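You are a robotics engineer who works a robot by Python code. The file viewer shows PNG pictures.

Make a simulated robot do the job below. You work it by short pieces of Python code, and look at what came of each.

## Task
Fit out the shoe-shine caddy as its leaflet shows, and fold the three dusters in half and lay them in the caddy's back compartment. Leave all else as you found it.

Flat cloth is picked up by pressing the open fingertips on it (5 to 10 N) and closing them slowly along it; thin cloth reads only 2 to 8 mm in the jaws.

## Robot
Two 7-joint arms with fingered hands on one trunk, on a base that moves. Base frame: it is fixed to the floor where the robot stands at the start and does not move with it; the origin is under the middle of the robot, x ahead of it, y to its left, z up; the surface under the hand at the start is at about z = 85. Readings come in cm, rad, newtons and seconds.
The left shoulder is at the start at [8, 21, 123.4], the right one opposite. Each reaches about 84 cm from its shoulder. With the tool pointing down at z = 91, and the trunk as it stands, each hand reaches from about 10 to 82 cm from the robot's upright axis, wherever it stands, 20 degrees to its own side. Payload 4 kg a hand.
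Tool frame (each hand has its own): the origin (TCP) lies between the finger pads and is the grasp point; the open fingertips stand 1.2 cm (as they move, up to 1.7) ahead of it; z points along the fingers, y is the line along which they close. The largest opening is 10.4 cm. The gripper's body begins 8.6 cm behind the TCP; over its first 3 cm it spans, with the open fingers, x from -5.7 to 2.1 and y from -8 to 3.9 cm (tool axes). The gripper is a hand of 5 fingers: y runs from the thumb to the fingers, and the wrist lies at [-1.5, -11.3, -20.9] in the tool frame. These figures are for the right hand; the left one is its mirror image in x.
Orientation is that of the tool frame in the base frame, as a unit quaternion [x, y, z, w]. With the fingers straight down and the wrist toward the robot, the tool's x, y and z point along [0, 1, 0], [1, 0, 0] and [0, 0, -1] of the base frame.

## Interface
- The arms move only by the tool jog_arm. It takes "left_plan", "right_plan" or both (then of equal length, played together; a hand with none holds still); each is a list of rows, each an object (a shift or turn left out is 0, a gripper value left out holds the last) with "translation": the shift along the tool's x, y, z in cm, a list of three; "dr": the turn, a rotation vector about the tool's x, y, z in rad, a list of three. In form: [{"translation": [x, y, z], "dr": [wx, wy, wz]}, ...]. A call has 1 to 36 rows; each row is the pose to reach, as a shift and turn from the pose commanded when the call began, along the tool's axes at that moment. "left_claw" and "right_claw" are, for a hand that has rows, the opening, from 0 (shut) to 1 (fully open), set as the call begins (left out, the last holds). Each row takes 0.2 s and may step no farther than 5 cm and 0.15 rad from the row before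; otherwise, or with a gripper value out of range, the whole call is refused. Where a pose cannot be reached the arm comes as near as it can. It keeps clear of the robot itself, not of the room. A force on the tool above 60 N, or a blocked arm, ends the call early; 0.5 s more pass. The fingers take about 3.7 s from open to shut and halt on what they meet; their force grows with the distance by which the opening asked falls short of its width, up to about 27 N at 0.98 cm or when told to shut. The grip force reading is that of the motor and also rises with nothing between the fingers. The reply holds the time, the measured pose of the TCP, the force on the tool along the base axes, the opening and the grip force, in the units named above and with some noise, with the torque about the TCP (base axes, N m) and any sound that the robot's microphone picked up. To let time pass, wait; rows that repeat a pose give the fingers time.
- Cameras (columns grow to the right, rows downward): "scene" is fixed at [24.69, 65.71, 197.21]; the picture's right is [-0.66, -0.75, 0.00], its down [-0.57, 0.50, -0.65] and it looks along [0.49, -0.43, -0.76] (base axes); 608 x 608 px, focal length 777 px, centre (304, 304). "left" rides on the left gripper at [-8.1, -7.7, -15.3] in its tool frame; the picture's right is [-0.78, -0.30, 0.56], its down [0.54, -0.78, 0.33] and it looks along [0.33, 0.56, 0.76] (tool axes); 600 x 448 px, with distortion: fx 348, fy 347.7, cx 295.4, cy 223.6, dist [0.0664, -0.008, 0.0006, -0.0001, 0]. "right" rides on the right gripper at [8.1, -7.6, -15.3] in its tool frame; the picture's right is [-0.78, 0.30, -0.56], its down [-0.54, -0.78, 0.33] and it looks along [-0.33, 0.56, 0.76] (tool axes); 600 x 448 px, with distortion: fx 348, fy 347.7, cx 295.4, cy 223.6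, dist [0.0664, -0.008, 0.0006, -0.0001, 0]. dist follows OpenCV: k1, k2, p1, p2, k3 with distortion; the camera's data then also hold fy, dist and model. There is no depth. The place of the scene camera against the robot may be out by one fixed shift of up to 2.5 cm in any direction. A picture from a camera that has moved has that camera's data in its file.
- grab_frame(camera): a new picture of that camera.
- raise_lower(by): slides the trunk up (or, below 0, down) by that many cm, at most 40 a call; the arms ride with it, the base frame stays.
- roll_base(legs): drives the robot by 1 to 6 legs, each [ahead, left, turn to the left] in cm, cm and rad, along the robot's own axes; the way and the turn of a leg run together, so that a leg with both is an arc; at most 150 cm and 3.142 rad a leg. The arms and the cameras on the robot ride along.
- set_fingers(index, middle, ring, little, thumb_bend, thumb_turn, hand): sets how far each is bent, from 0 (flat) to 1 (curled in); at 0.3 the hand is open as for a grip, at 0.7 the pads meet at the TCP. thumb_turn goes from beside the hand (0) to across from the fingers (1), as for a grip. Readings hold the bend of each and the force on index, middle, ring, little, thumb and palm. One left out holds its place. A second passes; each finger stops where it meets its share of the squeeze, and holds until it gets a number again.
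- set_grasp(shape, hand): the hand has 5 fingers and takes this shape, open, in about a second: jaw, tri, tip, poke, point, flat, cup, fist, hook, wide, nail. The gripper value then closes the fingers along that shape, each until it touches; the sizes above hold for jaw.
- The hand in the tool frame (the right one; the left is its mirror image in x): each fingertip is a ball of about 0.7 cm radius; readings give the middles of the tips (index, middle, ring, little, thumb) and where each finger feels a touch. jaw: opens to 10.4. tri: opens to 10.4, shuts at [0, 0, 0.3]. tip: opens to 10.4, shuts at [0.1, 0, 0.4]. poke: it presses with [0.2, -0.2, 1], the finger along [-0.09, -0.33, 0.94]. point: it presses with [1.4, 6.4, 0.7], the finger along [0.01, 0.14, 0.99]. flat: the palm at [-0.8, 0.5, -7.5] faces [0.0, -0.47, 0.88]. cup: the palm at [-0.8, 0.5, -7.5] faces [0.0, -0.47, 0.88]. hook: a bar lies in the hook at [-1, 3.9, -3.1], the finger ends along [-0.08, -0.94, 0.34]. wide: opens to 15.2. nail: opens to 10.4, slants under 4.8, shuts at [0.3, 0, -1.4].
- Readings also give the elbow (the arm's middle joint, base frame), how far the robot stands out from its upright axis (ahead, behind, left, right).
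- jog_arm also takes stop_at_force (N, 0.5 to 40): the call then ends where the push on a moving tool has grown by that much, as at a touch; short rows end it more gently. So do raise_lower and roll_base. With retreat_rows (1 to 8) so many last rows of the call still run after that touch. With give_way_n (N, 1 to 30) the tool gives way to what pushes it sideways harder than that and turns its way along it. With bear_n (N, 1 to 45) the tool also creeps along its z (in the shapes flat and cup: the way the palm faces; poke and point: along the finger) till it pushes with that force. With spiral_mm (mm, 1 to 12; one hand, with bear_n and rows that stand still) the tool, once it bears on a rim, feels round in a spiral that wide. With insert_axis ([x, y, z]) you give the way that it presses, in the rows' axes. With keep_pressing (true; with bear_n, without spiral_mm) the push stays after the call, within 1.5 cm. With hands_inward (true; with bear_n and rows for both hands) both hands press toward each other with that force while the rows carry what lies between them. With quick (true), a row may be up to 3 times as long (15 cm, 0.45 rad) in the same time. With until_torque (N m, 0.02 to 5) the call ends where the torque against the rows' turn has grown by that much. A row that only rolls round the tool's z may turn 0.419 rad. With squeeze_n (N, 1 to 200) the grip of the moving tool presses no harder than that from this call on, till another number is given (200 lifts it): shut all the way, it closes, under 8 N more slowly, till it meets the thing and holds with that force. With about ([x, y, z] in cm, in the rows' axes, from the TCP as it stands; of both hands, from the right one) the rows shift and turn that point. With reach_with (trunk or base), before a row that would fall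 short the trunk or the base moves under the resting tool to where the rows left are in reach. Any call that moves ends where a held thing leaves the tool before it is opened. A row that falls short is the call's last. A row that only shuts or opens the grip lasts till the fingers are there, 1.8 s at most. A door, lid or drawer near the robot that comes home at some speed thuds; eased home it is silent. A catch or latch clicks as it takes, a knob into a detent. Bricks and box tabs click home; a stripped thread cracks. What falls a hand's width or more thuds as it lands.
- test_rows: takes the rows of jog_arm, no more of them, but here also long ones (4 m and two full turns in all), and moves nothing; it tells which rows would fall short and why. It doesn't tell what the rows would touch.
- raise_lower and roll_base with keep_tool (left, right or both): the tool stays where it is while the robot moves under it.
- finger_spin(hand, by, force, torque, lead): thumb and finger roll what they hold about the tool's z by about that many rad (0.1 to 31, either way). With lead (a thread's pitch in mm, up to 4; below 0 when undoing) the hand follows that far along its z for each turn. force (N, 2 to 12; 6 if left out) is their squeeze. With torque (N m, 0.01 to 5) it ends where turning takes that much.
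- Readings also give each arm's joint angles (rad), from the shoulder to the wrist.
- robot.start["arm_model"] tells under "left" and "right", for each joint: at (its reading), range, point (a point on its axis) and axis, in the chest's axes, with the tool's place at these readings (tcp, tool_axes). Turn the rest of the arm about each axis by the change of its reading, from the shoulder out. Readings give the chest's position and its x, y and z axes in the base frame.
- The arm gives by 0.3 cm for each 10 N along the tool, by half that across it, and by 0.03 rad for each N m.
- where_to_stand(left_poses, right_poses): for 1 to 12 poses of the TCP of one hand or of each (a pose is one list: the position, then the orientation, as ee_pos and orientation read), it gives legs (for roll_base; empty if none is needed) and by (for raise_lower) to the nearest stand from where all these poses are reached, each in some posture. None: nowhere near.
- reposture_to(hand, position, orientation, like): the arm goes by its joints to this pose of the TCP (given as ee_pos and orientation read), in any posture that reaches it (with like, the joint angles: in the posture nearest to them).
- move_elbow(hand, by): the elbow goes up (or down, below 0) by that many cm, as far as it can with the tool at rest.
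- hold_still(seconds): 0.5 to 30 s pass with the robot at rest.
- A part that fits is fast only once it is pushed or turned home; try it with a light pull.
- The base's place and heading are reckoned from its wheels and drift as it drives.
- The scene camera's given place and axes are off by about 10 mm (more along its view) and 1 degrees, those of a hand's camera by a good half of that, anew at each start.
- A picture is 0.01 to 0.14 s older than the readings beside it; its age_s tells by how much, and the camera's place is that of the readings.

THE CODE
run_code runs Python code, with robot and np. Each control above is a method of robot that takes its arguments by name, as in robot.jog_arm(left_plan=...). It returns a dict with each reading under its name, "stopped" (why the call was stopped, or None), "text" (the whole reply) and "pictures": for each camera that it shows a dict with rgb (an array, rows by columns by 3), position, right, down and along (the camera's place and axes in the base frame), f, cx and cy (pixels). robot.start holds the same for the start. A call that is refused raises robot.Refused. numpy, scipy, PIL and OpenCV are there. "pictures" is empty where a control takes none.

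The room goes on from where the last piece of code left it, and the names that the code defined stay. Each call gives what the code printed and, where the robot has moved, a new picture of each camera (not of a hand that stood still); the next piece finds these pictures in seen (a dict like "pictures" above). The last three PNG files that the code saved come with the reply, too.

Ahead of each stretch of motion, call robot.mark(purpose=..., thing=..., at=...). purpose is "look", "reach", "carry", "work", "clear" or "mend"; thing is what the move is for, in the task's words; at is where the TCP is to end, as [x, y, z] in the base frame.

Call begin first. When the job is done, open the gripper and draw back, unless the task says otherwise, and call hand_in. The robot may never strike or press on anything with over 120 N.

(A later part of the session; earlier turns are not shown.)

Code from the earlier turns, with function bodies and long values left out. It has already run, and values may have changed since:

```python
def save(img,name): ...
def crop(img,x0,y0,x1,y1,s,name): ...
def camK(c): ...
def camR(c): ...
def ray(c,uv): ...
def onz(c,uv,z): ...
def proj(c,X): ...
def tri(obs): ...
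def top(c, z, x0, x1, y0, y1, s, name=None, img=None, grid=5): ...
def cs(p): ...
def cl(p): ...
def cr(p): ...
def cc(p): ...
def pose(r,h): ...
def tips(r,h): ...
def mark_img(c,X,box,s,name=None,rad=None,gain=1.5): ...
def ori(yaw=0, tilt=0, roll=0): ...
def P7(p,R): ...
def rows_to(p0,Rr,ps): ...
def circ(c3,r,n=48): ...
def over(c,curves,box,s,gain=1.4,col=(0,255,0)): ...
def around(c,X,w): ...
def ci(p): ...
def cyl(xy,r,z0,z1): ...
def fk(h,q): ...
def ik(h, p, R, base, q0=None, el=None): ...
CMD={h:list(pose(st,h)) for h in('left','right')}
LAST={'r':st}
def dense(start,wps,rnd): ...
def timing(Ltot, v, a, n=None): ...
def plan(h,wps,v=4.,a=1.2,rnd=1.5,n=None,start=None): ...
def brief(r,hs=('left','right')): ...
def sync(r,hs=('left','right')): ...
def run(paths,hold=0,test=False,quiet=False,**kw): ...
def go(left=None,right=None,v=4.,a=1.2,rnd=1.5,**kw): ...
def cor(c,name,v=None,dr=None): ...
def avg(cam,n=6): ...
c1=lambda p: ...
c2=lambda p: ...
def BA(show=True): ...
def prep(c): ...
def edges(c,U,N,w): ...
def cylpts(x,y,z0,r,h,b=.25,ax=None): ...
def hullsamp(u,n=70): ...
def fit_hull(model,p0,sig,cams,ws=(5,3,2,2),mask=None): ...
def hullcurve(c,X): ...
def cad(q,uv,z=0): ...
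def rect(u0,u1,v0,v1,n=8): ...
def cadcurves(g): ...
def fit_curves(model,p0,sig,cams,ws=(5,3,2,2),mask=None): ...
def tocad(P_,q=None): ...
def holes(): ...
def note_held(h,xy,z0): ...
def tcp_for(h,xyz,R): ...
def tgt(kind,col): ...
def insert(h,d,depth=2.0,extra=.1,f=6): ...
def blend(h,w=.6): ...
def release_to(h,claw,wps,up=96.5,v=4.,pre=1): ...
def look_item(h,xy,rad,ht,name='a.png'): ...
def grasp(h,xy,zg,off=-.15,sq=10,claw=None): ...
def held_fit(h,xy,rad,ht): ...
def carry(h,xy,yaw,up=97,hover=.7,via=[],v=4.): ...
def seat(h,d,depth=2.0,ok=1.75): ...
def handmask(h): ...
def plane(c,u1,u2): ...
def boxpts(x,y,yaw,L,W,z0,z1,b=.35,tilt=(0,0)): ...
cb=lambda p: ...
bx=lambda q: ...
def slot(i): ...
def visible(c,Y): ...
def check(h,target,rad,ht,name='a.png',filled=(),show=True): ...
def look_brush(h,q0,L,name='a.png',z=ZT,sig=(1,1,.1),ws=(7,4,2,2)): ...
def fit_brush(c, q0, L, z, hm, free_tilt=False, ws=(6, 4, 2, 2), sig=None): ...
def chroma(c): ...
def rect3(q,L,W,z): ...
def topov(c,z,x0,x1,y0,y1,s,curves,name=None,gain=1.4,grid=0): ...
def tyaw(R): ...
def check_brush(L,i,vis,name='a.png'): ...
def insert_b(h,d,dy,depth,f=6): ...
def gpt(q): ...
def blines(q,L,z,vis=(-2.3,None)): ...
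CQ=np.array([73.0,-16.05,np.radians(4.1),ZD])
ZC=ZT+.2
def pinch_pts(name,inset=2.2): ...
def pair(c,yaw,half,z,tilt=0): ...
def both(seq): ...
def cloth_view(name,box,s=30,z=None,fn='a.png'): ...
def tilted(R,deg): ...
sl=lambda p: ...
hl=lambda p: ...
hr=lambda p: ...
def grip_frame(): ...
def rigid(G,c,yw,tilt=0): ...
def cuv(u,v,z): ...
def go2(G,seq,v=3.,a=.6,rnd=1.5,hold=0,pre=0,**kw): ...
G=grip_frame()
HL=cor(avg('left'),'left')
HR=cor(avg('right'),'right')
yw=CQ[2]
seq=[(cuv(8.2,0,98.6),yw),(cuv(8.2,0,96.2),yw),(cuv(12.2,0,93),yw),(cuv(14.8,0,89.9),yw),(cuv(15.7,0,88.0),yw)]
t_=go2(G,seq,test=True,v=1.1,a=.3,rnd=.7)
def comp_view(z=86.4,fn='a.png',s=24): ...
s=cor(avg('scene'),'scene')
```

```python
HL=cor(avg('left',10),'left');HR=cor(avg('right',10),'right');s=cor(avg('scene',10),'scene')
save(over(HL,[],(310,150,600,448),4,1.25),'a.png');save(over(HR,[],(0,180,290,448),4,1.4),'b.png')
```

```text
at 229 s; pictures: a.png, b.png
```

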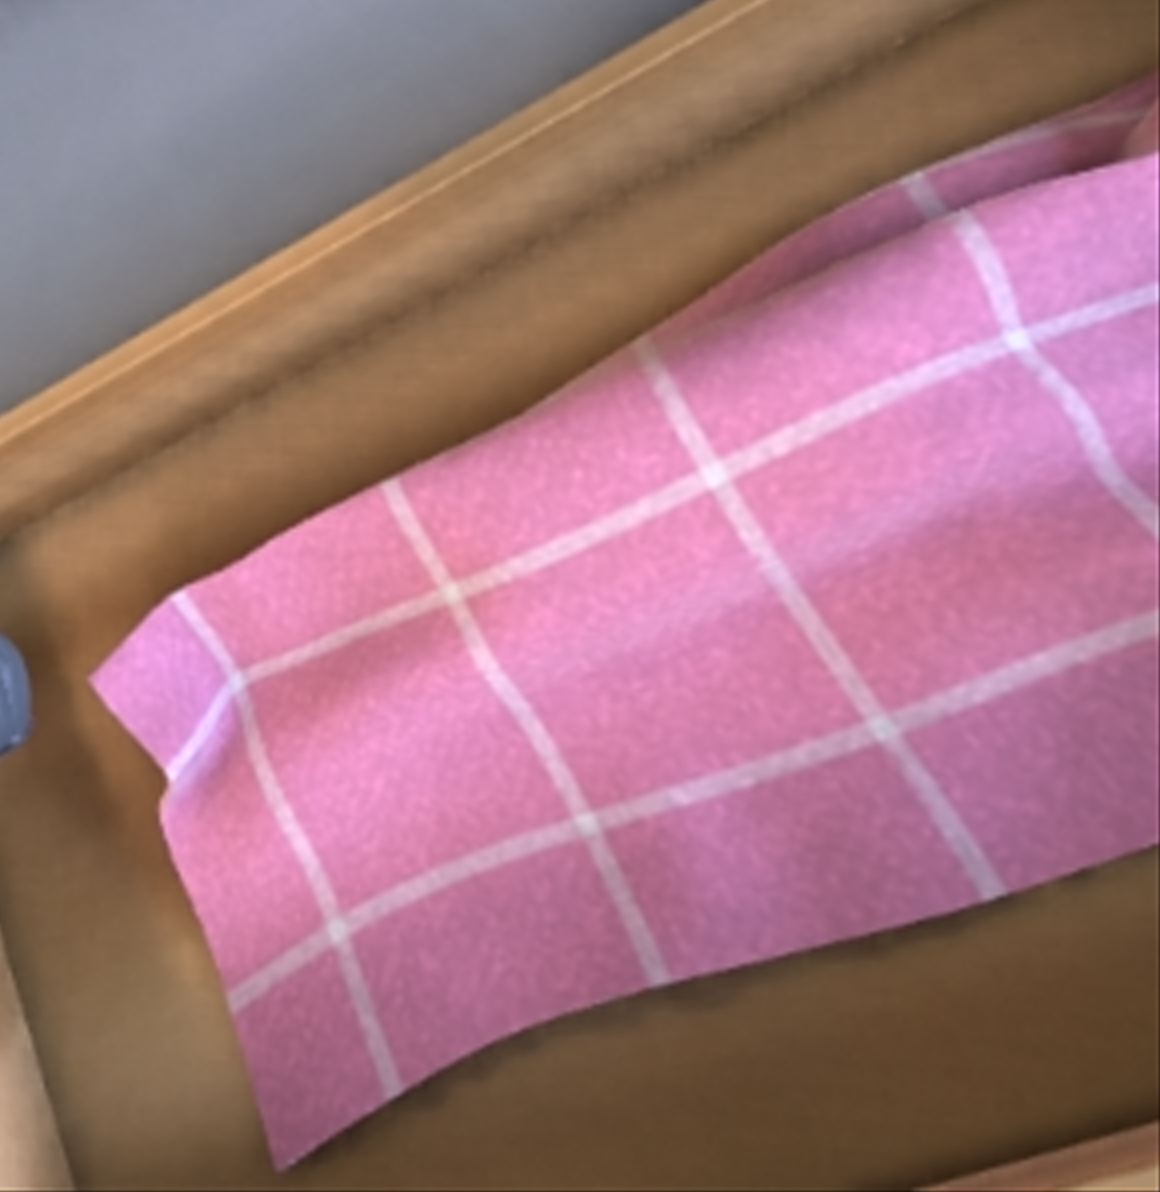

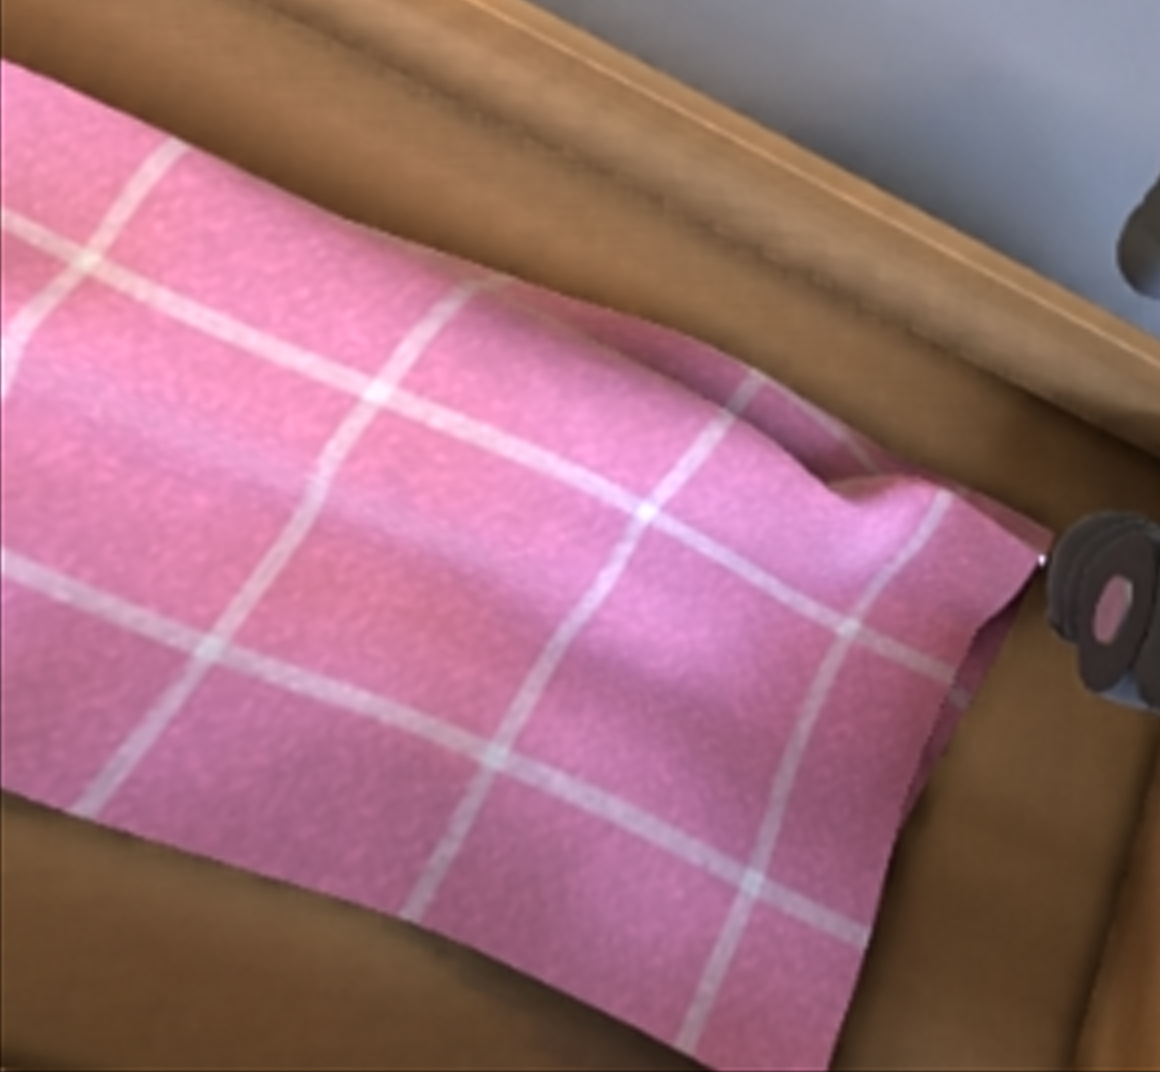

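```python
la=lambda p:(310+p[0]/4,150+p[1]/4);rb=lambda p:(p[0]/4,180+p[1]/4)
for nm,a,b in [('edge c',(993,895),(83,812)),('2.5 c',(880,729),(210,652)),('7.5 l',(452,592),(88,263)),('7.5 c',(714,474),(376,391)),('7.5 r',(1018,340),(647,510)),('fold l',(392,482),(178,142)),('fold c',(645,342),(475,285)),('fold r',(962,212),(730,412)),('lower r',(912,178),(757,374))]:
    X,e=tri([(HL,la(a)),(HR,rb(b))]);print(nm,tocad(X),X[2].round(2),e)
```

```text
edge c [7.27 0.15] 86.42 [0.08, 0.08]
2.5 c [9.78 0.04] 86.36 [0.13, 0.13]
7.5 l [14.12  4.73] 87.99 [0.14, 0.14]
7.5 c [13.75 -0.01] 89.03 [0.12, 0.12]
7.5 r [13.84 -4.75] 88.51 [0.09, 0.09]
fold l [16.05  4.59] 89.22 [0.1, 0.1]
fold c [15.97 -0.34] 89.56 [0.23, 0.23]
fold r [15.68 -5.15] 89.58 [0.08, 0.08]
lower r [17.07 -5.34] 88.24 [0.11, 0.11]
at 229 s; pictures: none, as the robot has not moved
```

```python
Ly,Ry,ywy=pinch_pts('yellow',2.6);cy_=(Ly+Ry)/2;hfy=np.linalg.norm(Ly-Ry)/2
robot.mark(purpose='work',thing='pink duster: press the fold flat',at=[*map(float,cuv(14.7,-3,87.5))])
Rf=ori(4.1,1.2,0)
pl_=plan('left',[([Ly[0],Ly[1],100],ori(ywy,1.2,-3))],v=4.2,a=1.2)
pr_=[tuple(CMD['right'])]*3+plan('right',[(cuv(13.2,-3,95),Rf),(cuv(13.2,-3,91.2),Rf)],n=len(pl_)-3)
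t_=run({'left':pl_,'right':pr_},test=True);assert 'every row' in t_['text']
r=run({'left':pl_,'right':pr_},left_claw=.58);blend('left');blend('right')
s1=cor(avg('scene',8),'scene')
r=run({'right':plan('right',[(cuv(14.7,-3,87.4),Rf)],v=.7,a=.3)},stop_at_force=6)
s2=cor(avg('scene',8),'scene')
save(np.hstack([over(s1,[],(315,180,525,350),4,1.6),over(s2,[],(315,180,525,350),4,1.6)]),'b.png')
```

```text
19 rows: every row is in reach
left fingertips at the last pose, as now bent (base frame): [[67.3, 51.6, 99.6], [67.2, 53.4, 99.5], [64.2, 55.2, 105.3], [64.0, 56.3, 105.9], [63.0, 52.3, 99.5]]
right fingertips at the last pose, as now bent (base frame): [[88.4, -17.2, 90.8], [88.5, -18.7, 90.8], [85.8, -20.7, 96.8], [85.7, -21.8, 97.4], [84.1, -18.3, 90.9]]
t 234.5 stopped None base [28.67, 7.18, -0.003] chest z 128.3 | 
  left [65.22 52.47 99.86] dcmd [ 0.16  0.09 -0.14] [ 0.05 -0.17  0.16] F [0.4, 1.2, -0.5] w 5.88 g 0.0 ff [0.0, 0.1, 0.0, 0.1, 0.0, 0.0] elb [30.9, 43.4, 103.2] q [ 1.83  0.61 -1.04  1.89  0.94 -1.52 -0.35]
  right [ 86.36 -18.04  91.14] dcmd [-0.02  0.06 -0.06] [0.28 0.08 0.12] F [-1.3, 0.2, 1.4] w 2.66 g 0.0 ff [0.0, 0.1, 0.1, 0.0, 0.0, 0.0] elb [46.6, -20.6, 100.7] q [ 0.49  0.47 -0.46  1.47  0.28 -1.22 -0.09]
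  >> ["left joints allow a turn about the tool's z of: [2.967, -1.396]", "right joints allow a turn about the tool's z of: [2.618, -1.92]"]
t 237.6 stopped None base [28.67, 7.18, -0.003] chest z 128.3 | 
  right [ 87.86 -18.    87.47] dcmd [-0.02 -0.01  0.07] [0.28 0.08 0.12] F [-0.6, -2.0, 1.1] w 2.66 g 0.2 ff [0.1, 0.1, 0.1, 0.0, 0.1, 0.0] elb [46.9, -20.4, 100.8] q [ 0.47  0.47 -0.46  1.33  0.28 -1.09 -0.1 ]
  >> ["right joints allow a turn about the tool's z of: [2.269, -1.571]"]
at 238 s; pictures: scene, right, left, b.png
```

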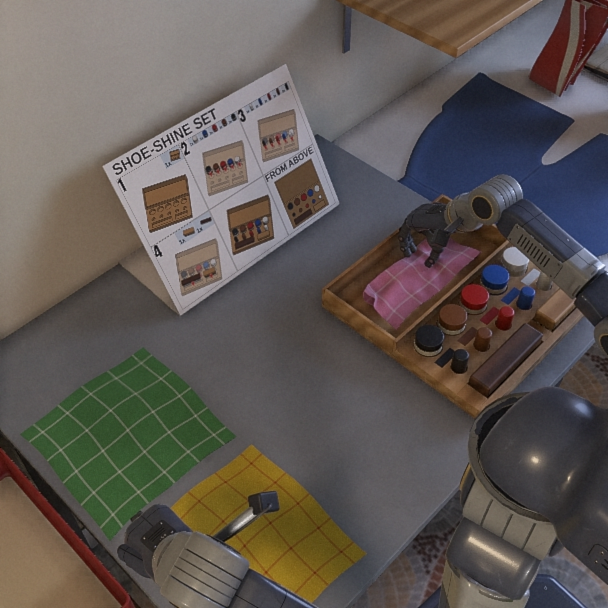

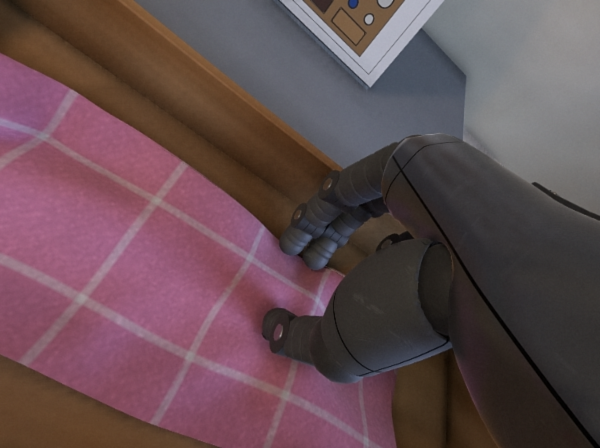

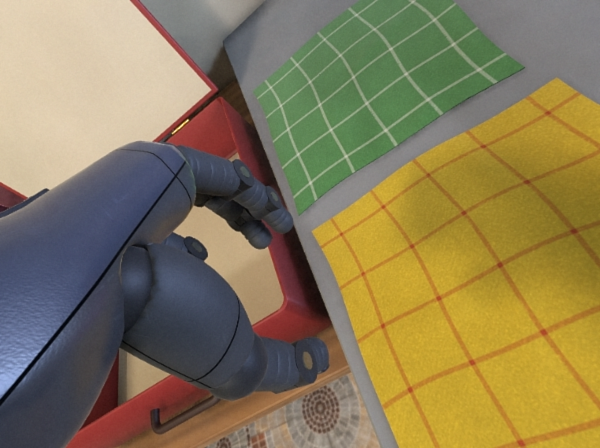

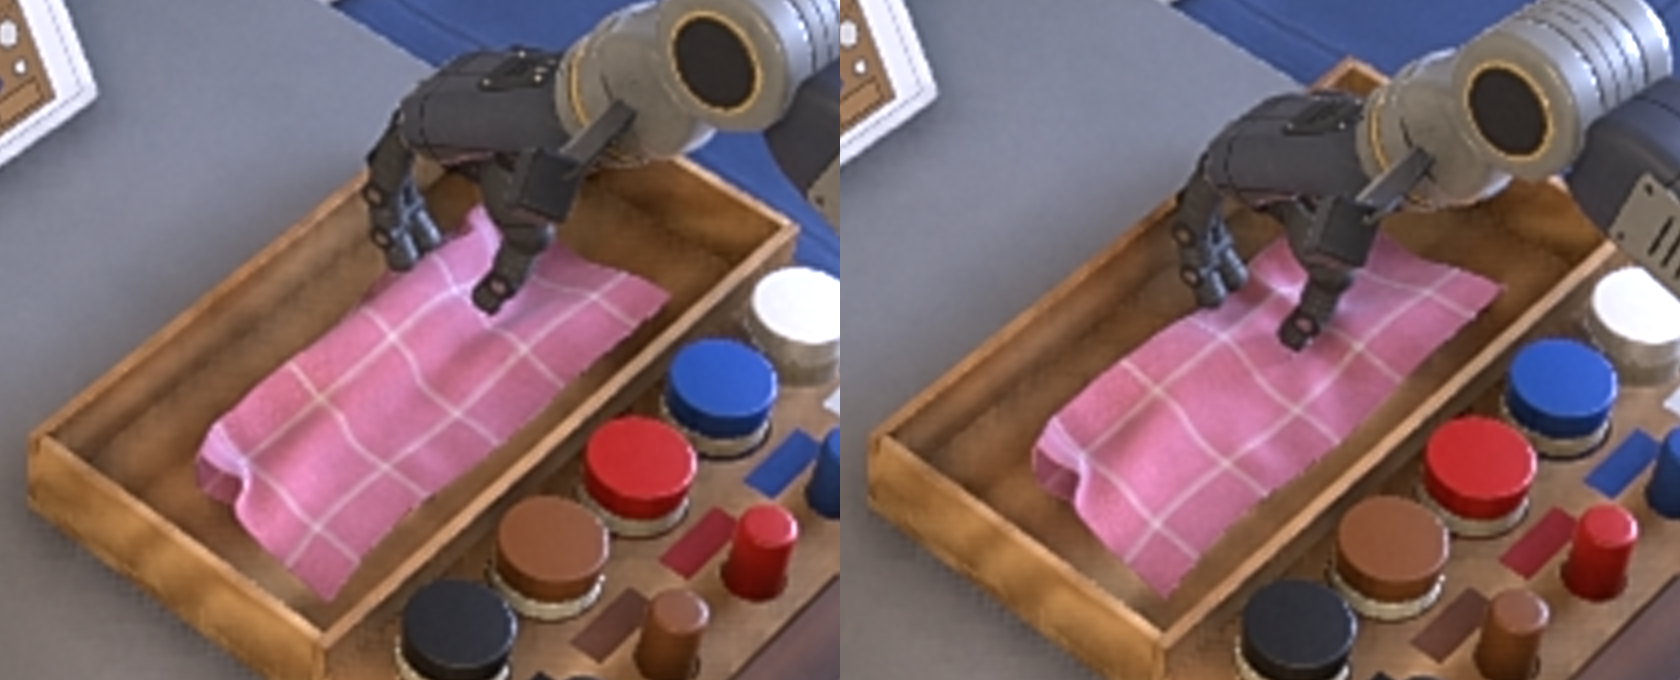

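```python
CLy=avg('left');c=cor(CLy,'left')
X=onz(c,[(383,326),(439,298),(501,265)],ZC);print('yellow middle stripe',X,Ly,Ry)
Rl_=ori(ywy,1.2,-3);Rr_=ori(ywy,1.2,3)
blend('right');p0,R=CMD['right']
robot.mark(purpose='reach',thing='yellow duster',at=[float(Ry[0]),float(Ry[1]),86.3])
pr_=plan('right',[([p0[0]-.5,p0[1],98],R),([Ry[0]+1,Ry[1]-1,98],Rr_),([Ry[0],Ry[1],89],Rr_)],v=4,a=1,rnd=1.8)
pl_=plan('left',[([Ly[0],Ly[1],89],Rl_)],n=10);pl_=[tuple(CMD['left'])]*(len(pr_)-10)+pl_
t_=run({'left':pl_,'right':pr_},test=True);assert 'every row' in t_['text']
r=run({'left':pl_,'right':pr_},right_claw=None if False else .27);blend('left');blend('right')
s3=cor(avg('scene',8),'scene')
save(np.hstack([over(s1,[],(315,180,525,350),4,1.6),over(s3,[],(315,180,525,350),4,1.6)]),'b.png')
cloth_view('yellow',(50,82,26,58),26)
```

```text
yellow middle stripe [[65.18 52.05 85.37]
 [65.51 47.01 85.37]
 [66.   41.98 85.37]] [65.06 52.38 85.37] [66.1  32.7  85.37]
23 rows: every row is in reach
left fingertips at the last pose, as now bent (base frame): [[68.8, 51.6, 88.7], [68.7, 53.4, 88.6], [64.1, 55.1, 94.4], [64.0, 56.3, 94.9], [61.3, 52.2, 88.6]]
right fingertips at the last pose, as now bent (base frame): [[68.2, 33.6, 88.5], [68.3, 32.0, 88.4], [65.5, 29.9, 94.3], [65.4, 28.7, 94.8], [63.9, 32.6, 88.5]]
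t 242.6 stopped None base [28.67, 7.18, -0.003] chest z 128.33 | 
  left [65.04 52.36 88.93] dcmd [-0.02 -0.02 -0.07] [-0.19 -0.11 -0.17] F [0.4, -0.3, 0.0] w 5.88 g 0.0 ff [0.0, 0.0, 0.1, 0.1, 0.1, 0.1] elb [35.6, 32.3, 98.6] q [ 1.57  0.2  -0.63  1.72  0.65 -1.45 -0.79]
  right [66.13 32.69 88.82] dcmd [ 0.03 -0.01 -0.18] [-0.44 -0.03  0.25] F [-1.1, -0.5, 0.9] w 2.66 g 0.0 ff [0.0, 0.1, 0.0, 0.0, 0.0, 0.1] elb [51.3, -0.3, 106.1] q [-0.82  0.78 -0.75  1.01 -0.14 -1.46  1.41]
  >> ["left joints allow a turn about the tool's z of: [2.967, -2.094]", "right joints allow a turn about the tool's z of: [0.873, -2.443]"]
at 243 s; pictures: scene, right, left, b.png, a.png
```

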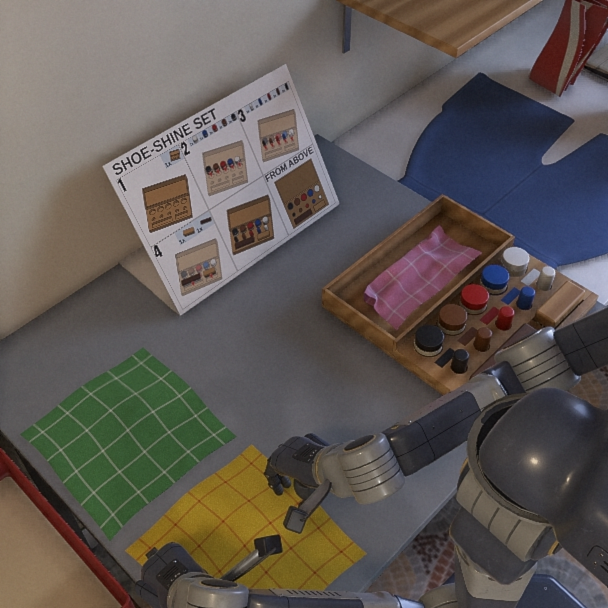

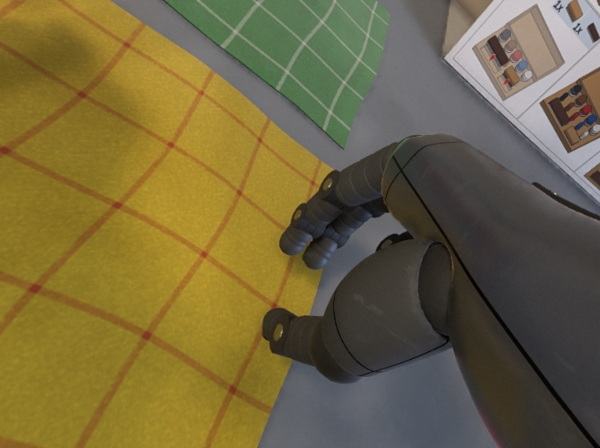

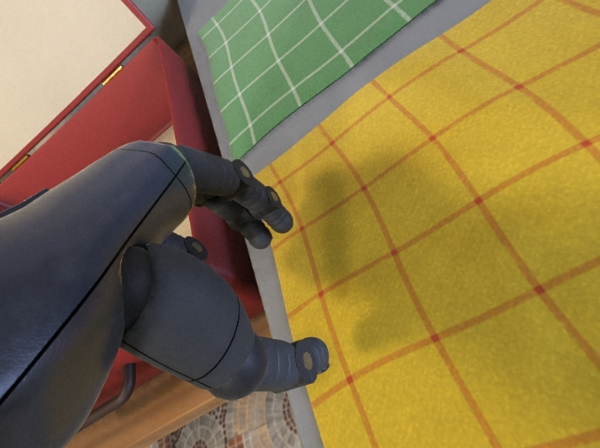

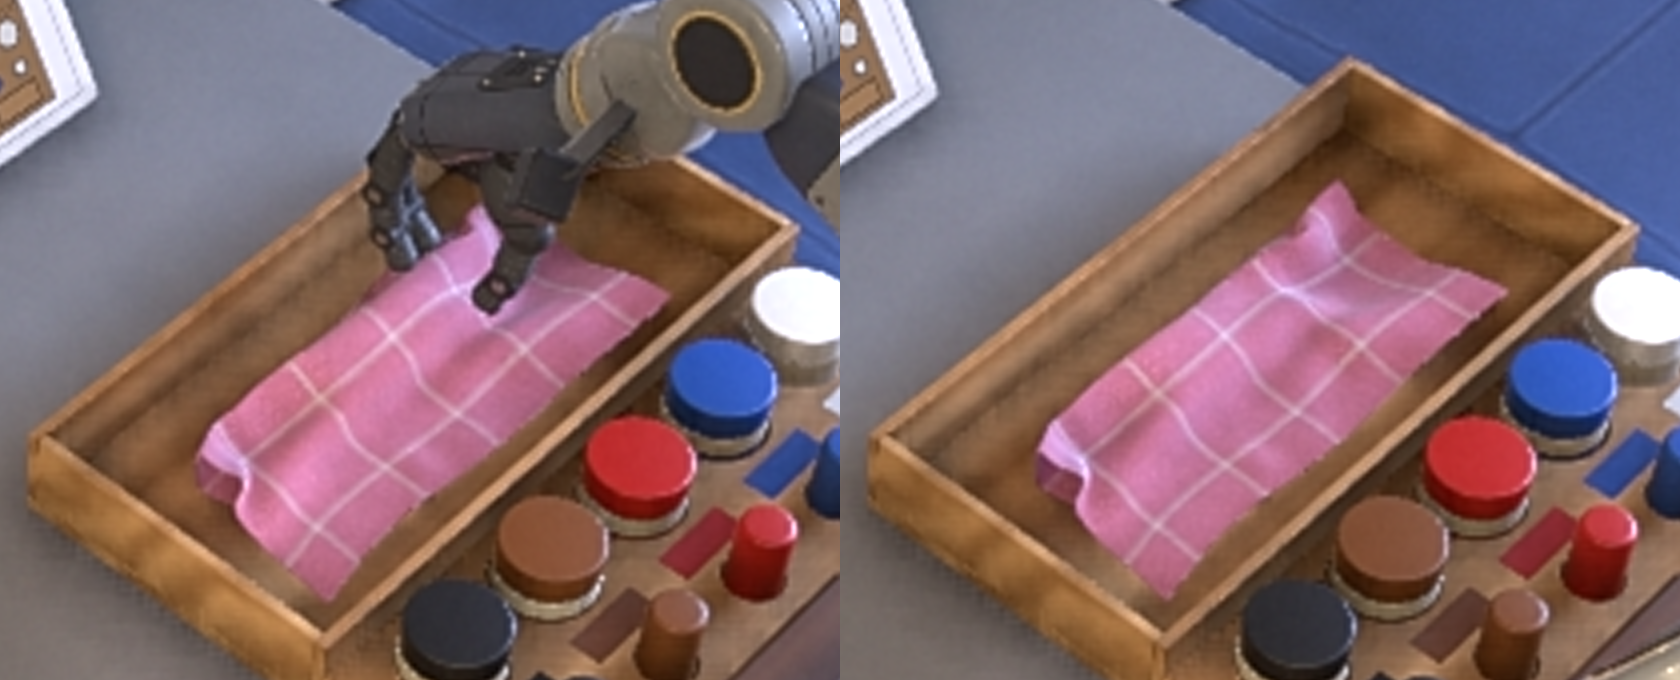

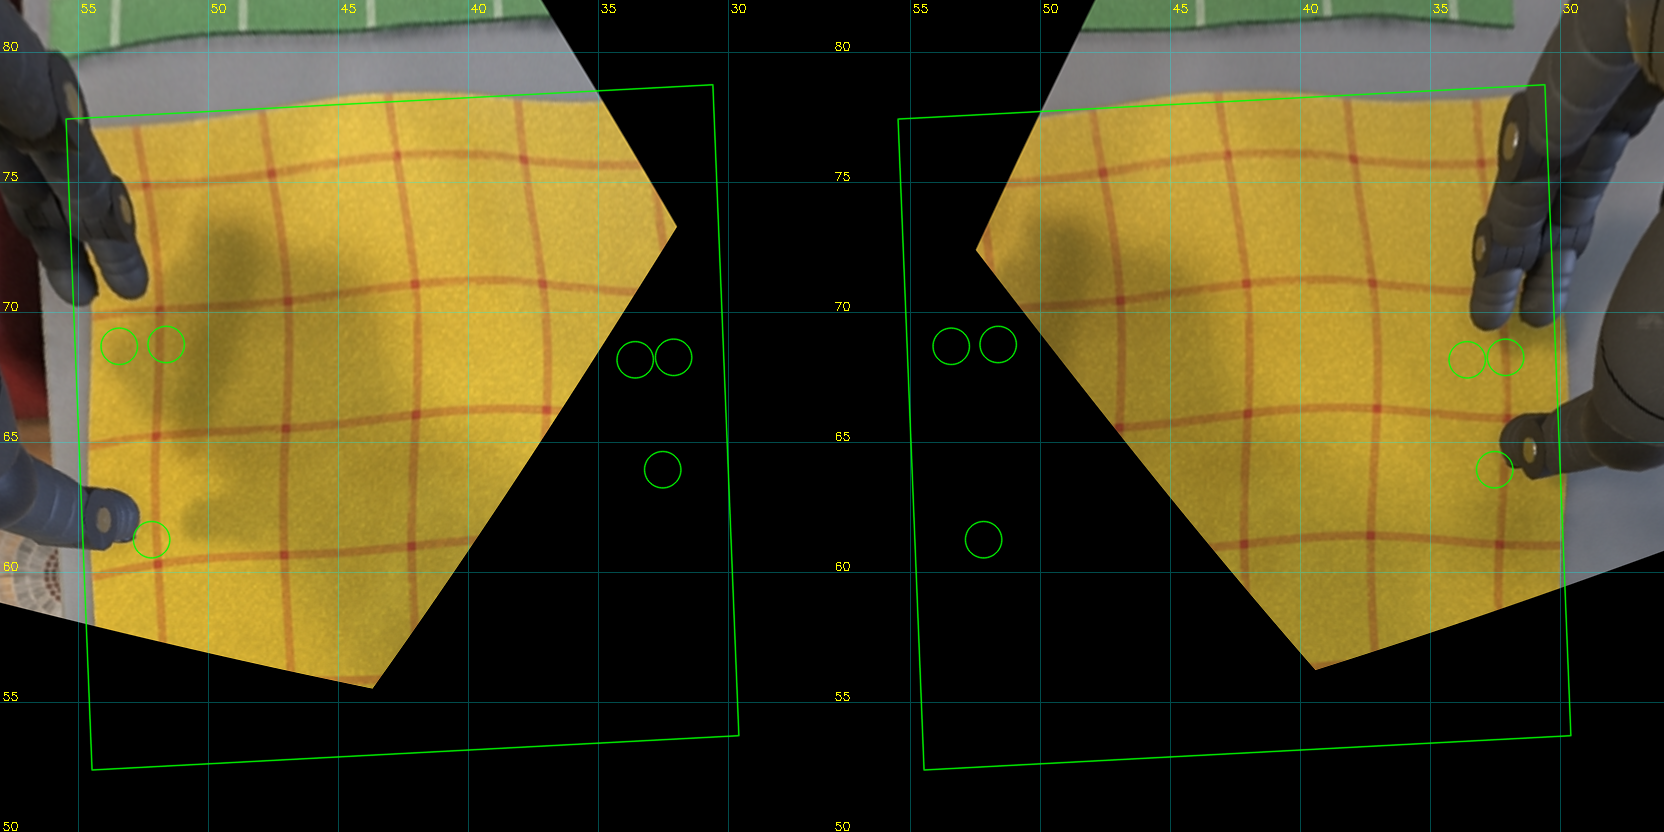

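```python
def press_and_gather(tl,tr,Rl,Rr,n=7):
    P_={'left':plan('left',[(tl,Rl)],v=.5,a=.3,n=n),'right':plan('right',[(tr,Rr)],v=.5,a=.3,n=n)}
    r=run(P_,left_claw=.58,right_claw=.58);blend('left');blend('right')
    r=run({h:[tuple(CMD[h])]*7 for h in('left','right')},bear_n=8)
    for h in('left','right'): print(tips(r,h)[[0,1,4]].tolist(),r[h+'_torque'])
    return r
def gather():
    r=run({h:[tuple(CMD[h])]*8 for h in('left','right')},bear_n=8,left_claw=.2,right_claw=.2,squeeze_n=7)
    a=over(cor(avg('left',3),'left'),[],(150,120,450,420),2.5,1.2);b=over(cor(avg('right',3),'right'),[],(150,120,450,420),2.5,1.2);save(np.hstack([a,b]),'a.png')
    for h in('left','right'): print(r[h+'_fingertips'])
    return r
r=press_and_gather(np.array([65.22,51.85,86.5]),np.array([65.95,32.3,86.5]),Rl_,Rr_)
assert min(r['left_wrist_force'][2],r['right_wrist_force'][2])>5.5
robot.mark(purpose='work',thing='yellow duster: pinch the midline and lift to fold',at=[66.0,32.3,103.0])
r=gather()
```

```text
t 244.4 stopped None base [28.67, 7.18, -0.003] chest z 128.32 | 
  left [65.23 51.9  86.45] dcmd [ 0.01  0.05 -0.05] [-0.27 -0.03 -0.17] F [-1.1, 1.7, 2.1] w 5.88 g 0.1 ff [0.1, 0.1, 0.0, 0.0, 0.0, 0.0] elb [35.6, 31.0, 98.4] q [ 1.57  0.15 -0.63  1.67  0.63 -1.39 -0.84]
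  right [65.95 32.29 86.37] dcmd [ 0.   -0.01 -0.13] [-0.11 -0.17 -0.24] F [-0.4, -0.5, 1.3] w 6.16 g 0.0 ff [0.1, 0.0, 0.0, 0.0, 0.1, 0.1] elb [50.7, -0.9, 105.4] q [-0.83  0.75 -0.76  0.97 -0.17 -1.41  1.45]
  >> ["left joints allow a turn about the tool's z of: [2.793, -2.269]", "right joints allow a turn about the tool's z of: [0.873, -2.443]"]
t 246.1 stopped None base [28.67, 7.18, -0.003] chest z 128.34 | 
  left [65.24 51.84 86.19] dcmd [ 0.01 -0.04 -0.28] [0.12 0.4  0.09] F [-0.7, 0.4, 6.9] w 5.96 g 0.1 ff [0.1, 0.1, 0.0, 0.0, 0.1, 0.0] elb [35.6, 31.1, 98.5] q [ 1.56  0.16 -0.63  1.66  0.62 -1.38 -0.83]
  right [66.   32.36 86.22] dcmd [ 0.05  0.07 -0.2 ] [0.11 0.09 0.07] F [-1.3, -2.9, 9.7] w 6.1 g 0.0 ff [0.0, 0.1, 0.0, 0.0, 0.0, 0.1] elb [50.7, -0.8, 105.4] q [-0.83  0.75 -0.76  0.96 -0.16 -1.39  1.45]
  >> ["left joints allow a turn about the tool's z of: [2.793, -2.269]", "right joints allow a turn about the tool's z of: [0.873, -2.443]"]
[[68.96781275444776, 51.116175566211936, 85.9001892741324], [68.89369497676336, 52.92279131831704, 85.81506536869544], [61.458152091498164, 51.65771986788222, 85.89504178194963]] [-0.21, 0.13, 0.01]
[[69.68746227453993, 33.39027779861551, 85.98325196616486], [69.76516601002811, 31.734430764891393, 85.8947492520922], [62.21584879409556, 32.08874808584611, 85.85514105476256]] [0.19, 0.04, 0.19]
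t 247.7 stopped stopped in row 3 (left hand): the held thing left the tool; the commanded pose is now the measured one base [28.68, 7.18, -0.003] chest z 128.31 | 
  left [65.19 51.89 86.16] dcmd [-0.05  0.05 -0.03] [-0.09  0.4  -0.01] F [-0.5, 0.1, 0.4] w 3.33 g 7.2 ff [0.0, 0.1, 0.0, 0.0, 0.0, 0.0] elb [35.6, 31.0, 98.4] q [ 1.56  0.16 -0.63  1.67  0.62 -1.39 -0.83]
  right [65.87 32.42 86.16] dcmd [-0.13  0.06 -0.06] [-0.01  0.32  0.01] F [-1.2, -2.1, 0.4] w 2.86 g 7.3 ff [0.0, 0.0, 0.0, 0.0, 0.1, 0.1] elb [50.7, -0.8, 105.4] q [-0.83  0.75 -0.76  0.97 -0.16 -1.4   1.45]
  >> ["left joints allow a turn about the tool's z of: [2.793, -2.269]", "right joints allow a turn about the tool's z of: [0.873, -2.443]", 'stopped in row 3 (left hand): the held thing left the tool; the commanded pose is now the measured one']
[[-0.82, 1.89, 0.32], [0.9, 1.88, 0.28], [2.53, -0.76, -5.63], [3.62, -0.83, -6.15], [0.02, -2.79, 0.28]]
[[0.93, 1.51, 0.29], [-0.89, 1.67, 0.23], [-2.54, -0.71, -6.31], [-3.59, -0.73, -6.83], [0.06, -1.76, 0.14]]
at 249 s; pictures: scene, right, left, a.png
```

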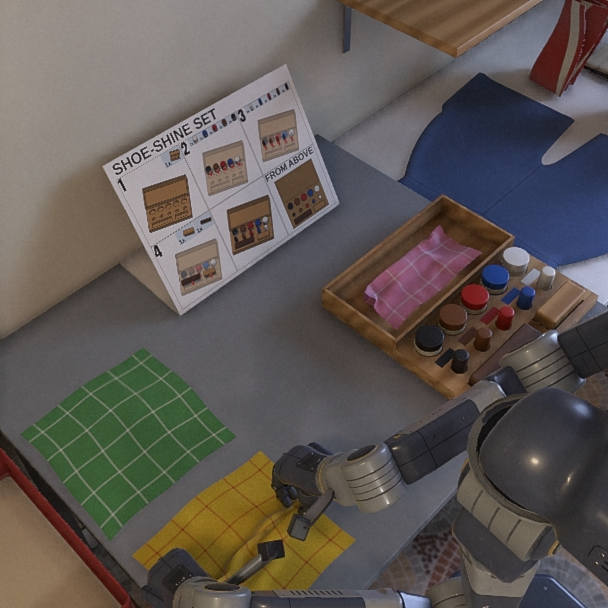

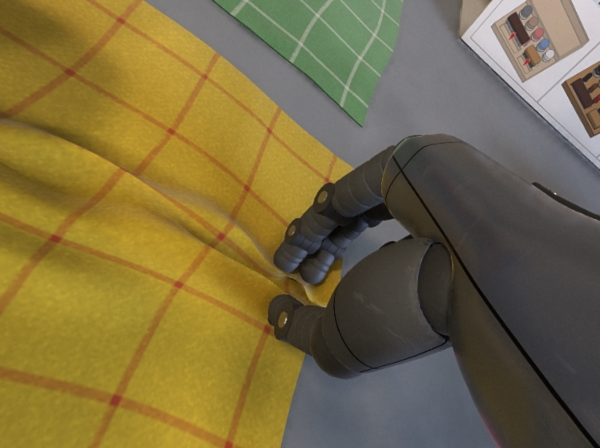

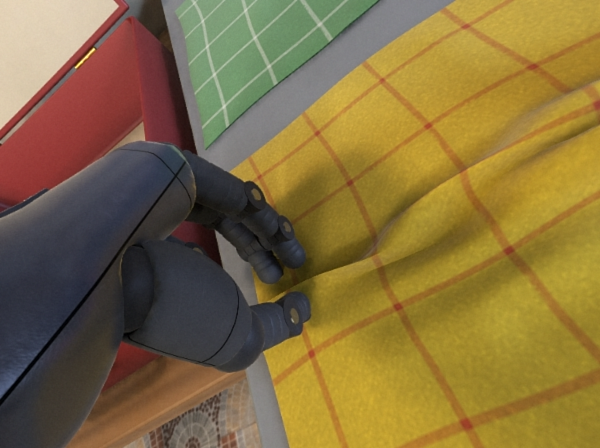

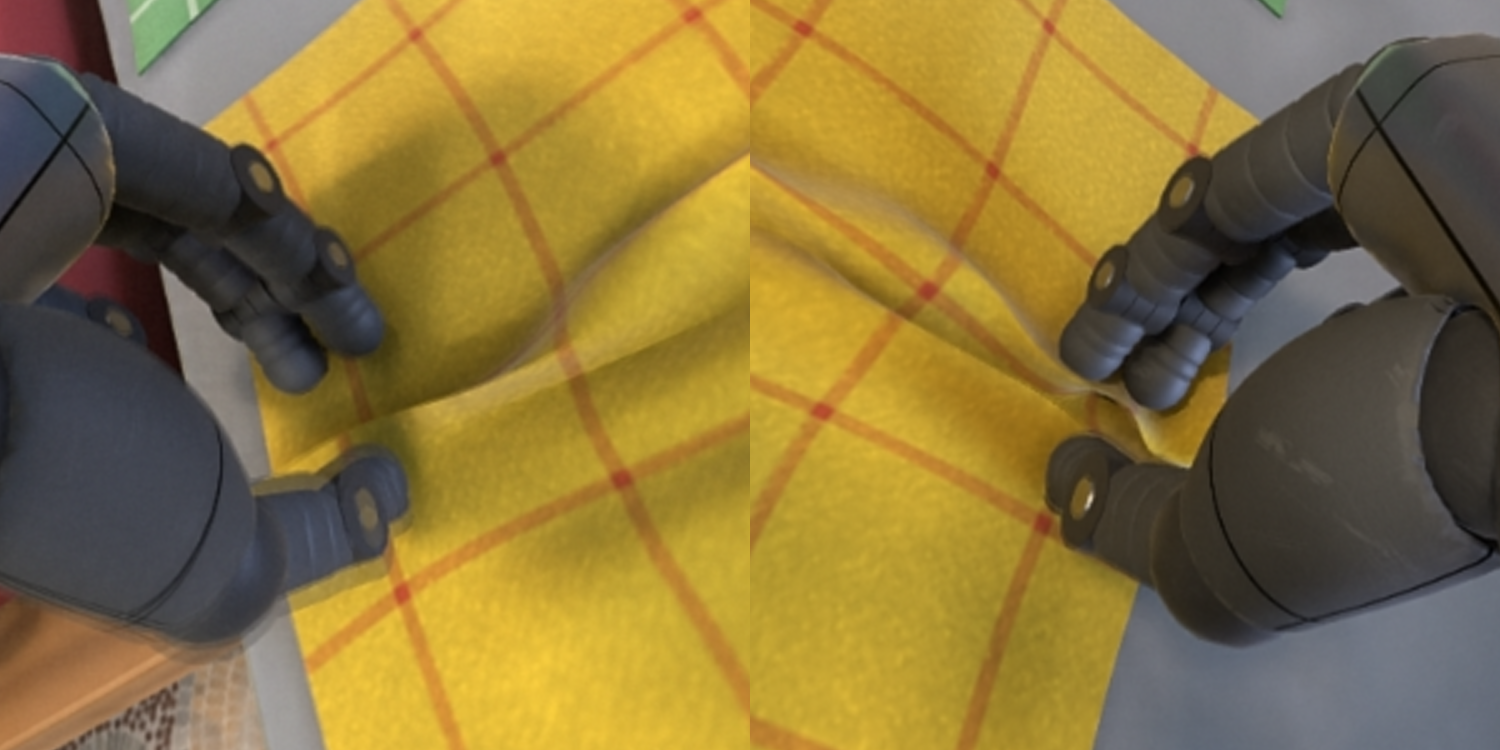

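```python
r=robot.hold_still(seconds=.5);LAST['r']=r;sync(r)
r=run({h:[tuple(CMD[h])]*5 for h in('left','right')},bear_n=7,squeeze_n=13)
print(r['left_fingertips'],r['right_fingertips'])
r=run({h:[tuple(CMD[h])]*6 for h in('left','right')},bear_n=6,left_claw=0,right_claw=0,squeeze_n=13)
print(r['left_fingertips'],r['right_fingertips'])
a=over(cor(avg('left',3),'left'),[],(150,120,450,420),2.5,1.2);b=over(cor(avg('right',3),'right'),[],(150,120,450,420),2.5,1.2);save(np.hstack([a,b]),'a.png')
```

```text
t 250.6 stopped None base [28.67, 7.18, -0.003] chest z 128.34 | 
  left [65.14 51.9  86.11] dcmd [ 0.01  0.01 -0.02] [ 0.17 -0.16  0.01] F [-0.2, 1.4, 7.7] w 1.46 g 0.2 ff [0.1, 0.0, 0.1, 0.1, 0.1, 0.0] elb [35.6, 31.0, 98.5] q [ 1.56  0.16 -0.63  1.66  0.62 -1.38 -0.84]
  right [65.9  32.43 86.22] dcmd [ 0.05  0.01 -0.04] [ 0.08 -0.08  0.16] F [-0.1, -2.8, 8.2] w 1.32 g 0.2 ff [0.0, 0.0, 0.1, 0.0, 0.0, 0.1] elb [50.7, -0.7, 105.4] q [-0.83  0.75 -0.75  0.96 -0.16 -1.39  1.45]
  >> ["left joints allow a turn about the tool's z of: [2.793, -2.269]", "right joints allow a turn about the tool's z of: [0.873, -2.443]"]
[[-0.81, 1.3, 0.36], [0.88, 1.26, 0.28], [2.45, -0.64, -5.63], [3.57, -0.74, -6.3], [0.03, -1.52, 0.18]] [[0.82, 0.94, 0.37], [-0.88, 1.25, 0.27], [-2.54, -0.73, -5.74], [-3.59, -0.75, -6.27], [-0.1, -1.74, 0.28]]
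t 252.4 stopped None base [28.67, 7.18, -0.003] chest z 128.33 | 
  left [65.19 51.87 86.  ] dcmd [ 0.05 -0.03 -0.11] [-0.08 -0.08  0.  ] F [0.1, 1.8, 7.3] w 0.22 g 12.9 ff [0.1, 0.0, 0.0, 0.1, 0.0, 0.0] elb [35.6, 30.9, 98.4] q [ 1.56  0.15 -0.62  1.66  0.62 -1.38 -0.84]
  right [66.   32.48 86.19] dcmd [ 0.1   0.05 -0.03] [-0.07 -0.24 -0.17] F [2.0, -2.5, 6.2] w 0.53 g 12.9 ff [0.1, 0.1, 0.0, 0.0, 0.0, 0.1] elb [50.7, -0.7, 105.4] q [-0.83  0.75 -0.76  0.96 -0.17 -1.39  1.45]
  >> ["left joints allow a turn about the tool's z of: [2.793, -2.269]", "right joints allow a turn about the tool's z of: [0.873, -2.443]"]
[[-0.83, 0.5, 0.4], [0.91, 0.29, 0.11], [2.49, -0.52, -6.47], [3.63, -0.61, -6.99], [0.03, -0.26, 0.02]] [[0.82, 0.51, 0.26], [-0.91, 0.69, 0.32], [-2.43, -0.56, -6.51], [-3.71, -0.53, -7.15], [0.03, -0.87, 0.01]]
at 252 s; pictures: scene, right, left, a.png
```

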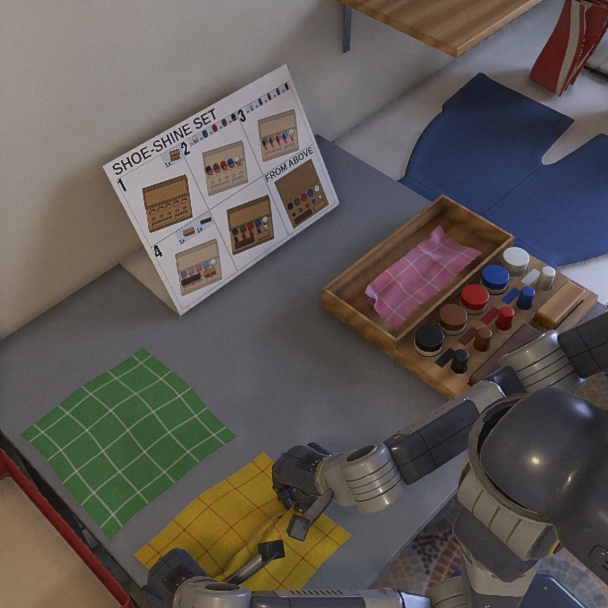

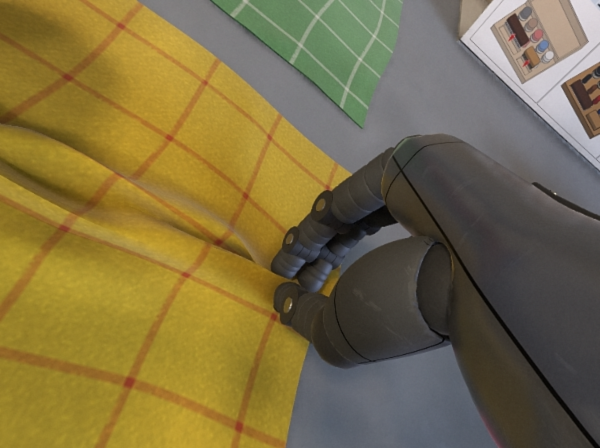

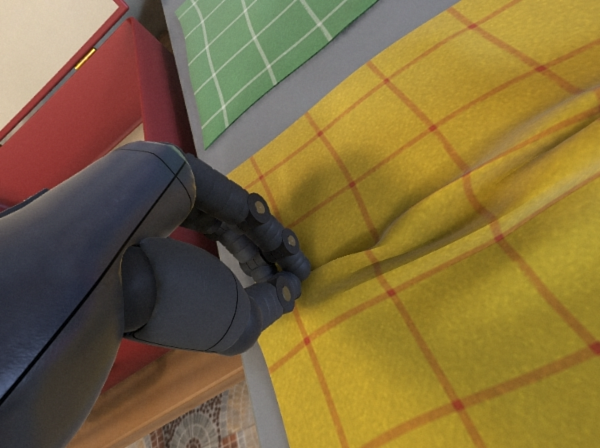

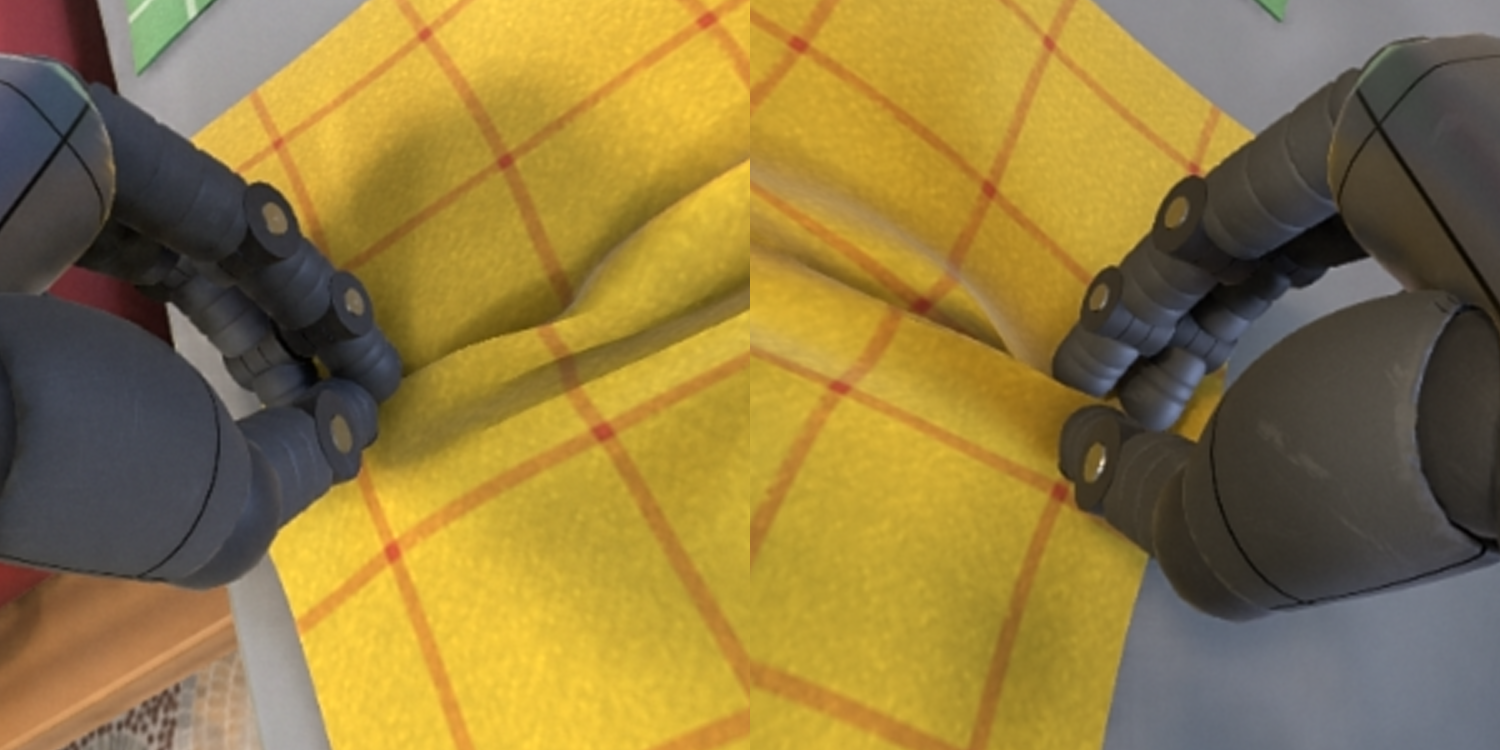

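```python
sync(LAST['r']);G=grip_frame();c0=G[0]
r=go2(G,[([c0[0]+.3,c0[1],91],G[1])],v=1.2,a=.4)
print(r['left_fingertips'],r['right_fingertips'])
```

```text
t 253.7 stopped stopped in row 5 (left hand): the held thing left the tool; the commanded pose is now the measured one base [28.66, 7.18, -0.003] chest z 128.32 | 
  left [65.35 51.89 88.51] dcmd [-0.14  0.02 -2.39] [-0.09  0.24  0.07] F [-0.6, -1.1, -0.8] w 0.03 g 10.7 ff [0.0, 0.0, 0.0, 0.0, 0.1, 0.1] elb [35.7, 31.9, 98.6] q [ 1.54  0.19 -0.62  1.72  0.62 -1.44 -0.78]
  right [66.   32.39 88.57] dcmd [-0.3  -0.09 -2.53] [-0.09  0.4   0.01] F [0.1, 0.3, -1.2] w 0.17 g 12.7 ff [0.1, 0.1, 0.0, 0.0, 0.1, 0.0] elb [51.0, -0.7, 105.7] q [-0.82  0.76 -0.74  1.03 -0.15 -1.46  1.41]
  >> ["left joints allow a turn about the tool's z of: [2.967, -2.094]", "right joints allow a turn about the tool's z of: [0.873, -2.443]", 'stopped in row 5 (left hand): the held thing left the tool; the commanded pose is now the measured one']
[[-0.84, 0.46, 0.47], [0.96, 0.02, 0.2], [2.49, -0.52, -6.47], [3.63, -0.61, -6.99], [-0.1, -0.08, -0.04]] [[0.88, 0.33, 0.19], [-0.83, 0.42, 0.27], [-2.43, -0.56, -6.51], [-3.71, -0.53, -7.15], [0.03, -0.72, 0.08]]
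at 254 s; pictures: scene, right, left
```

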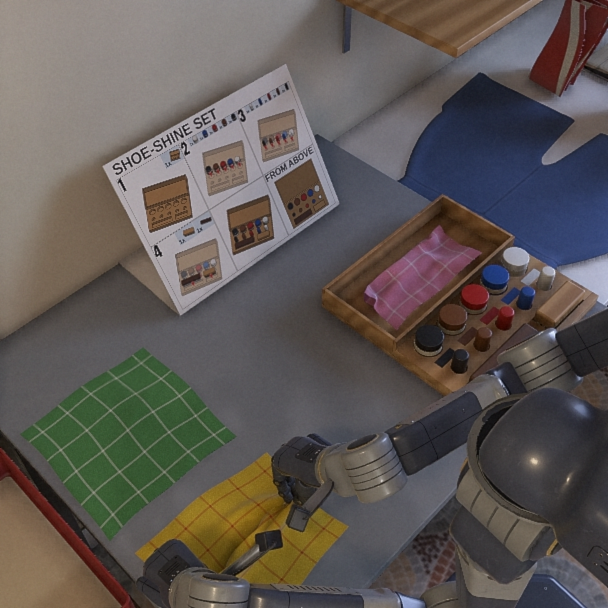

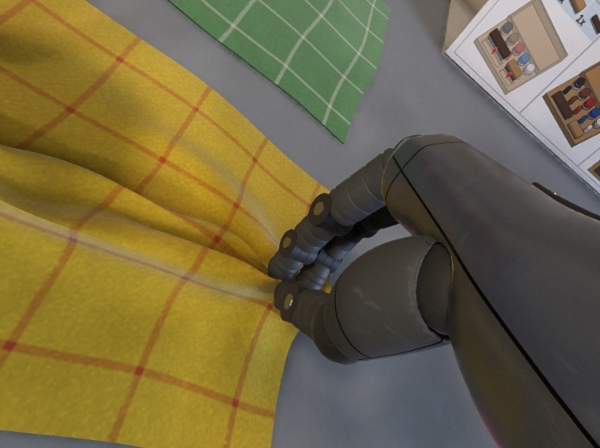

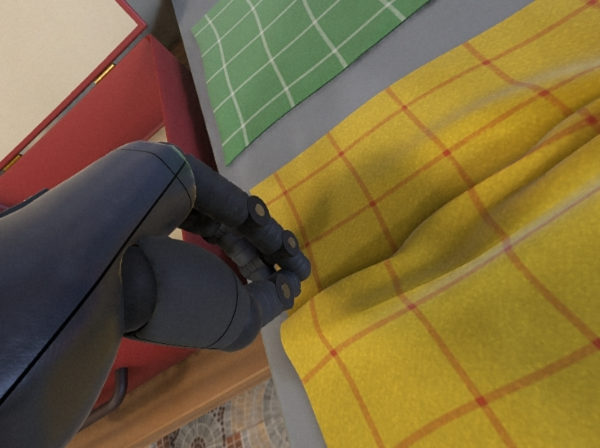

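```python
c=cor(avg('left'),'left')
save(over(c,[],(220,150,480,420),4,1.3),'a.png')
topov(c,ZC,52,80,38,58,36,[],'b.png',gain=1.2,grid=2);
```

```text
at 254 s; pictures: a.png, b.png
```

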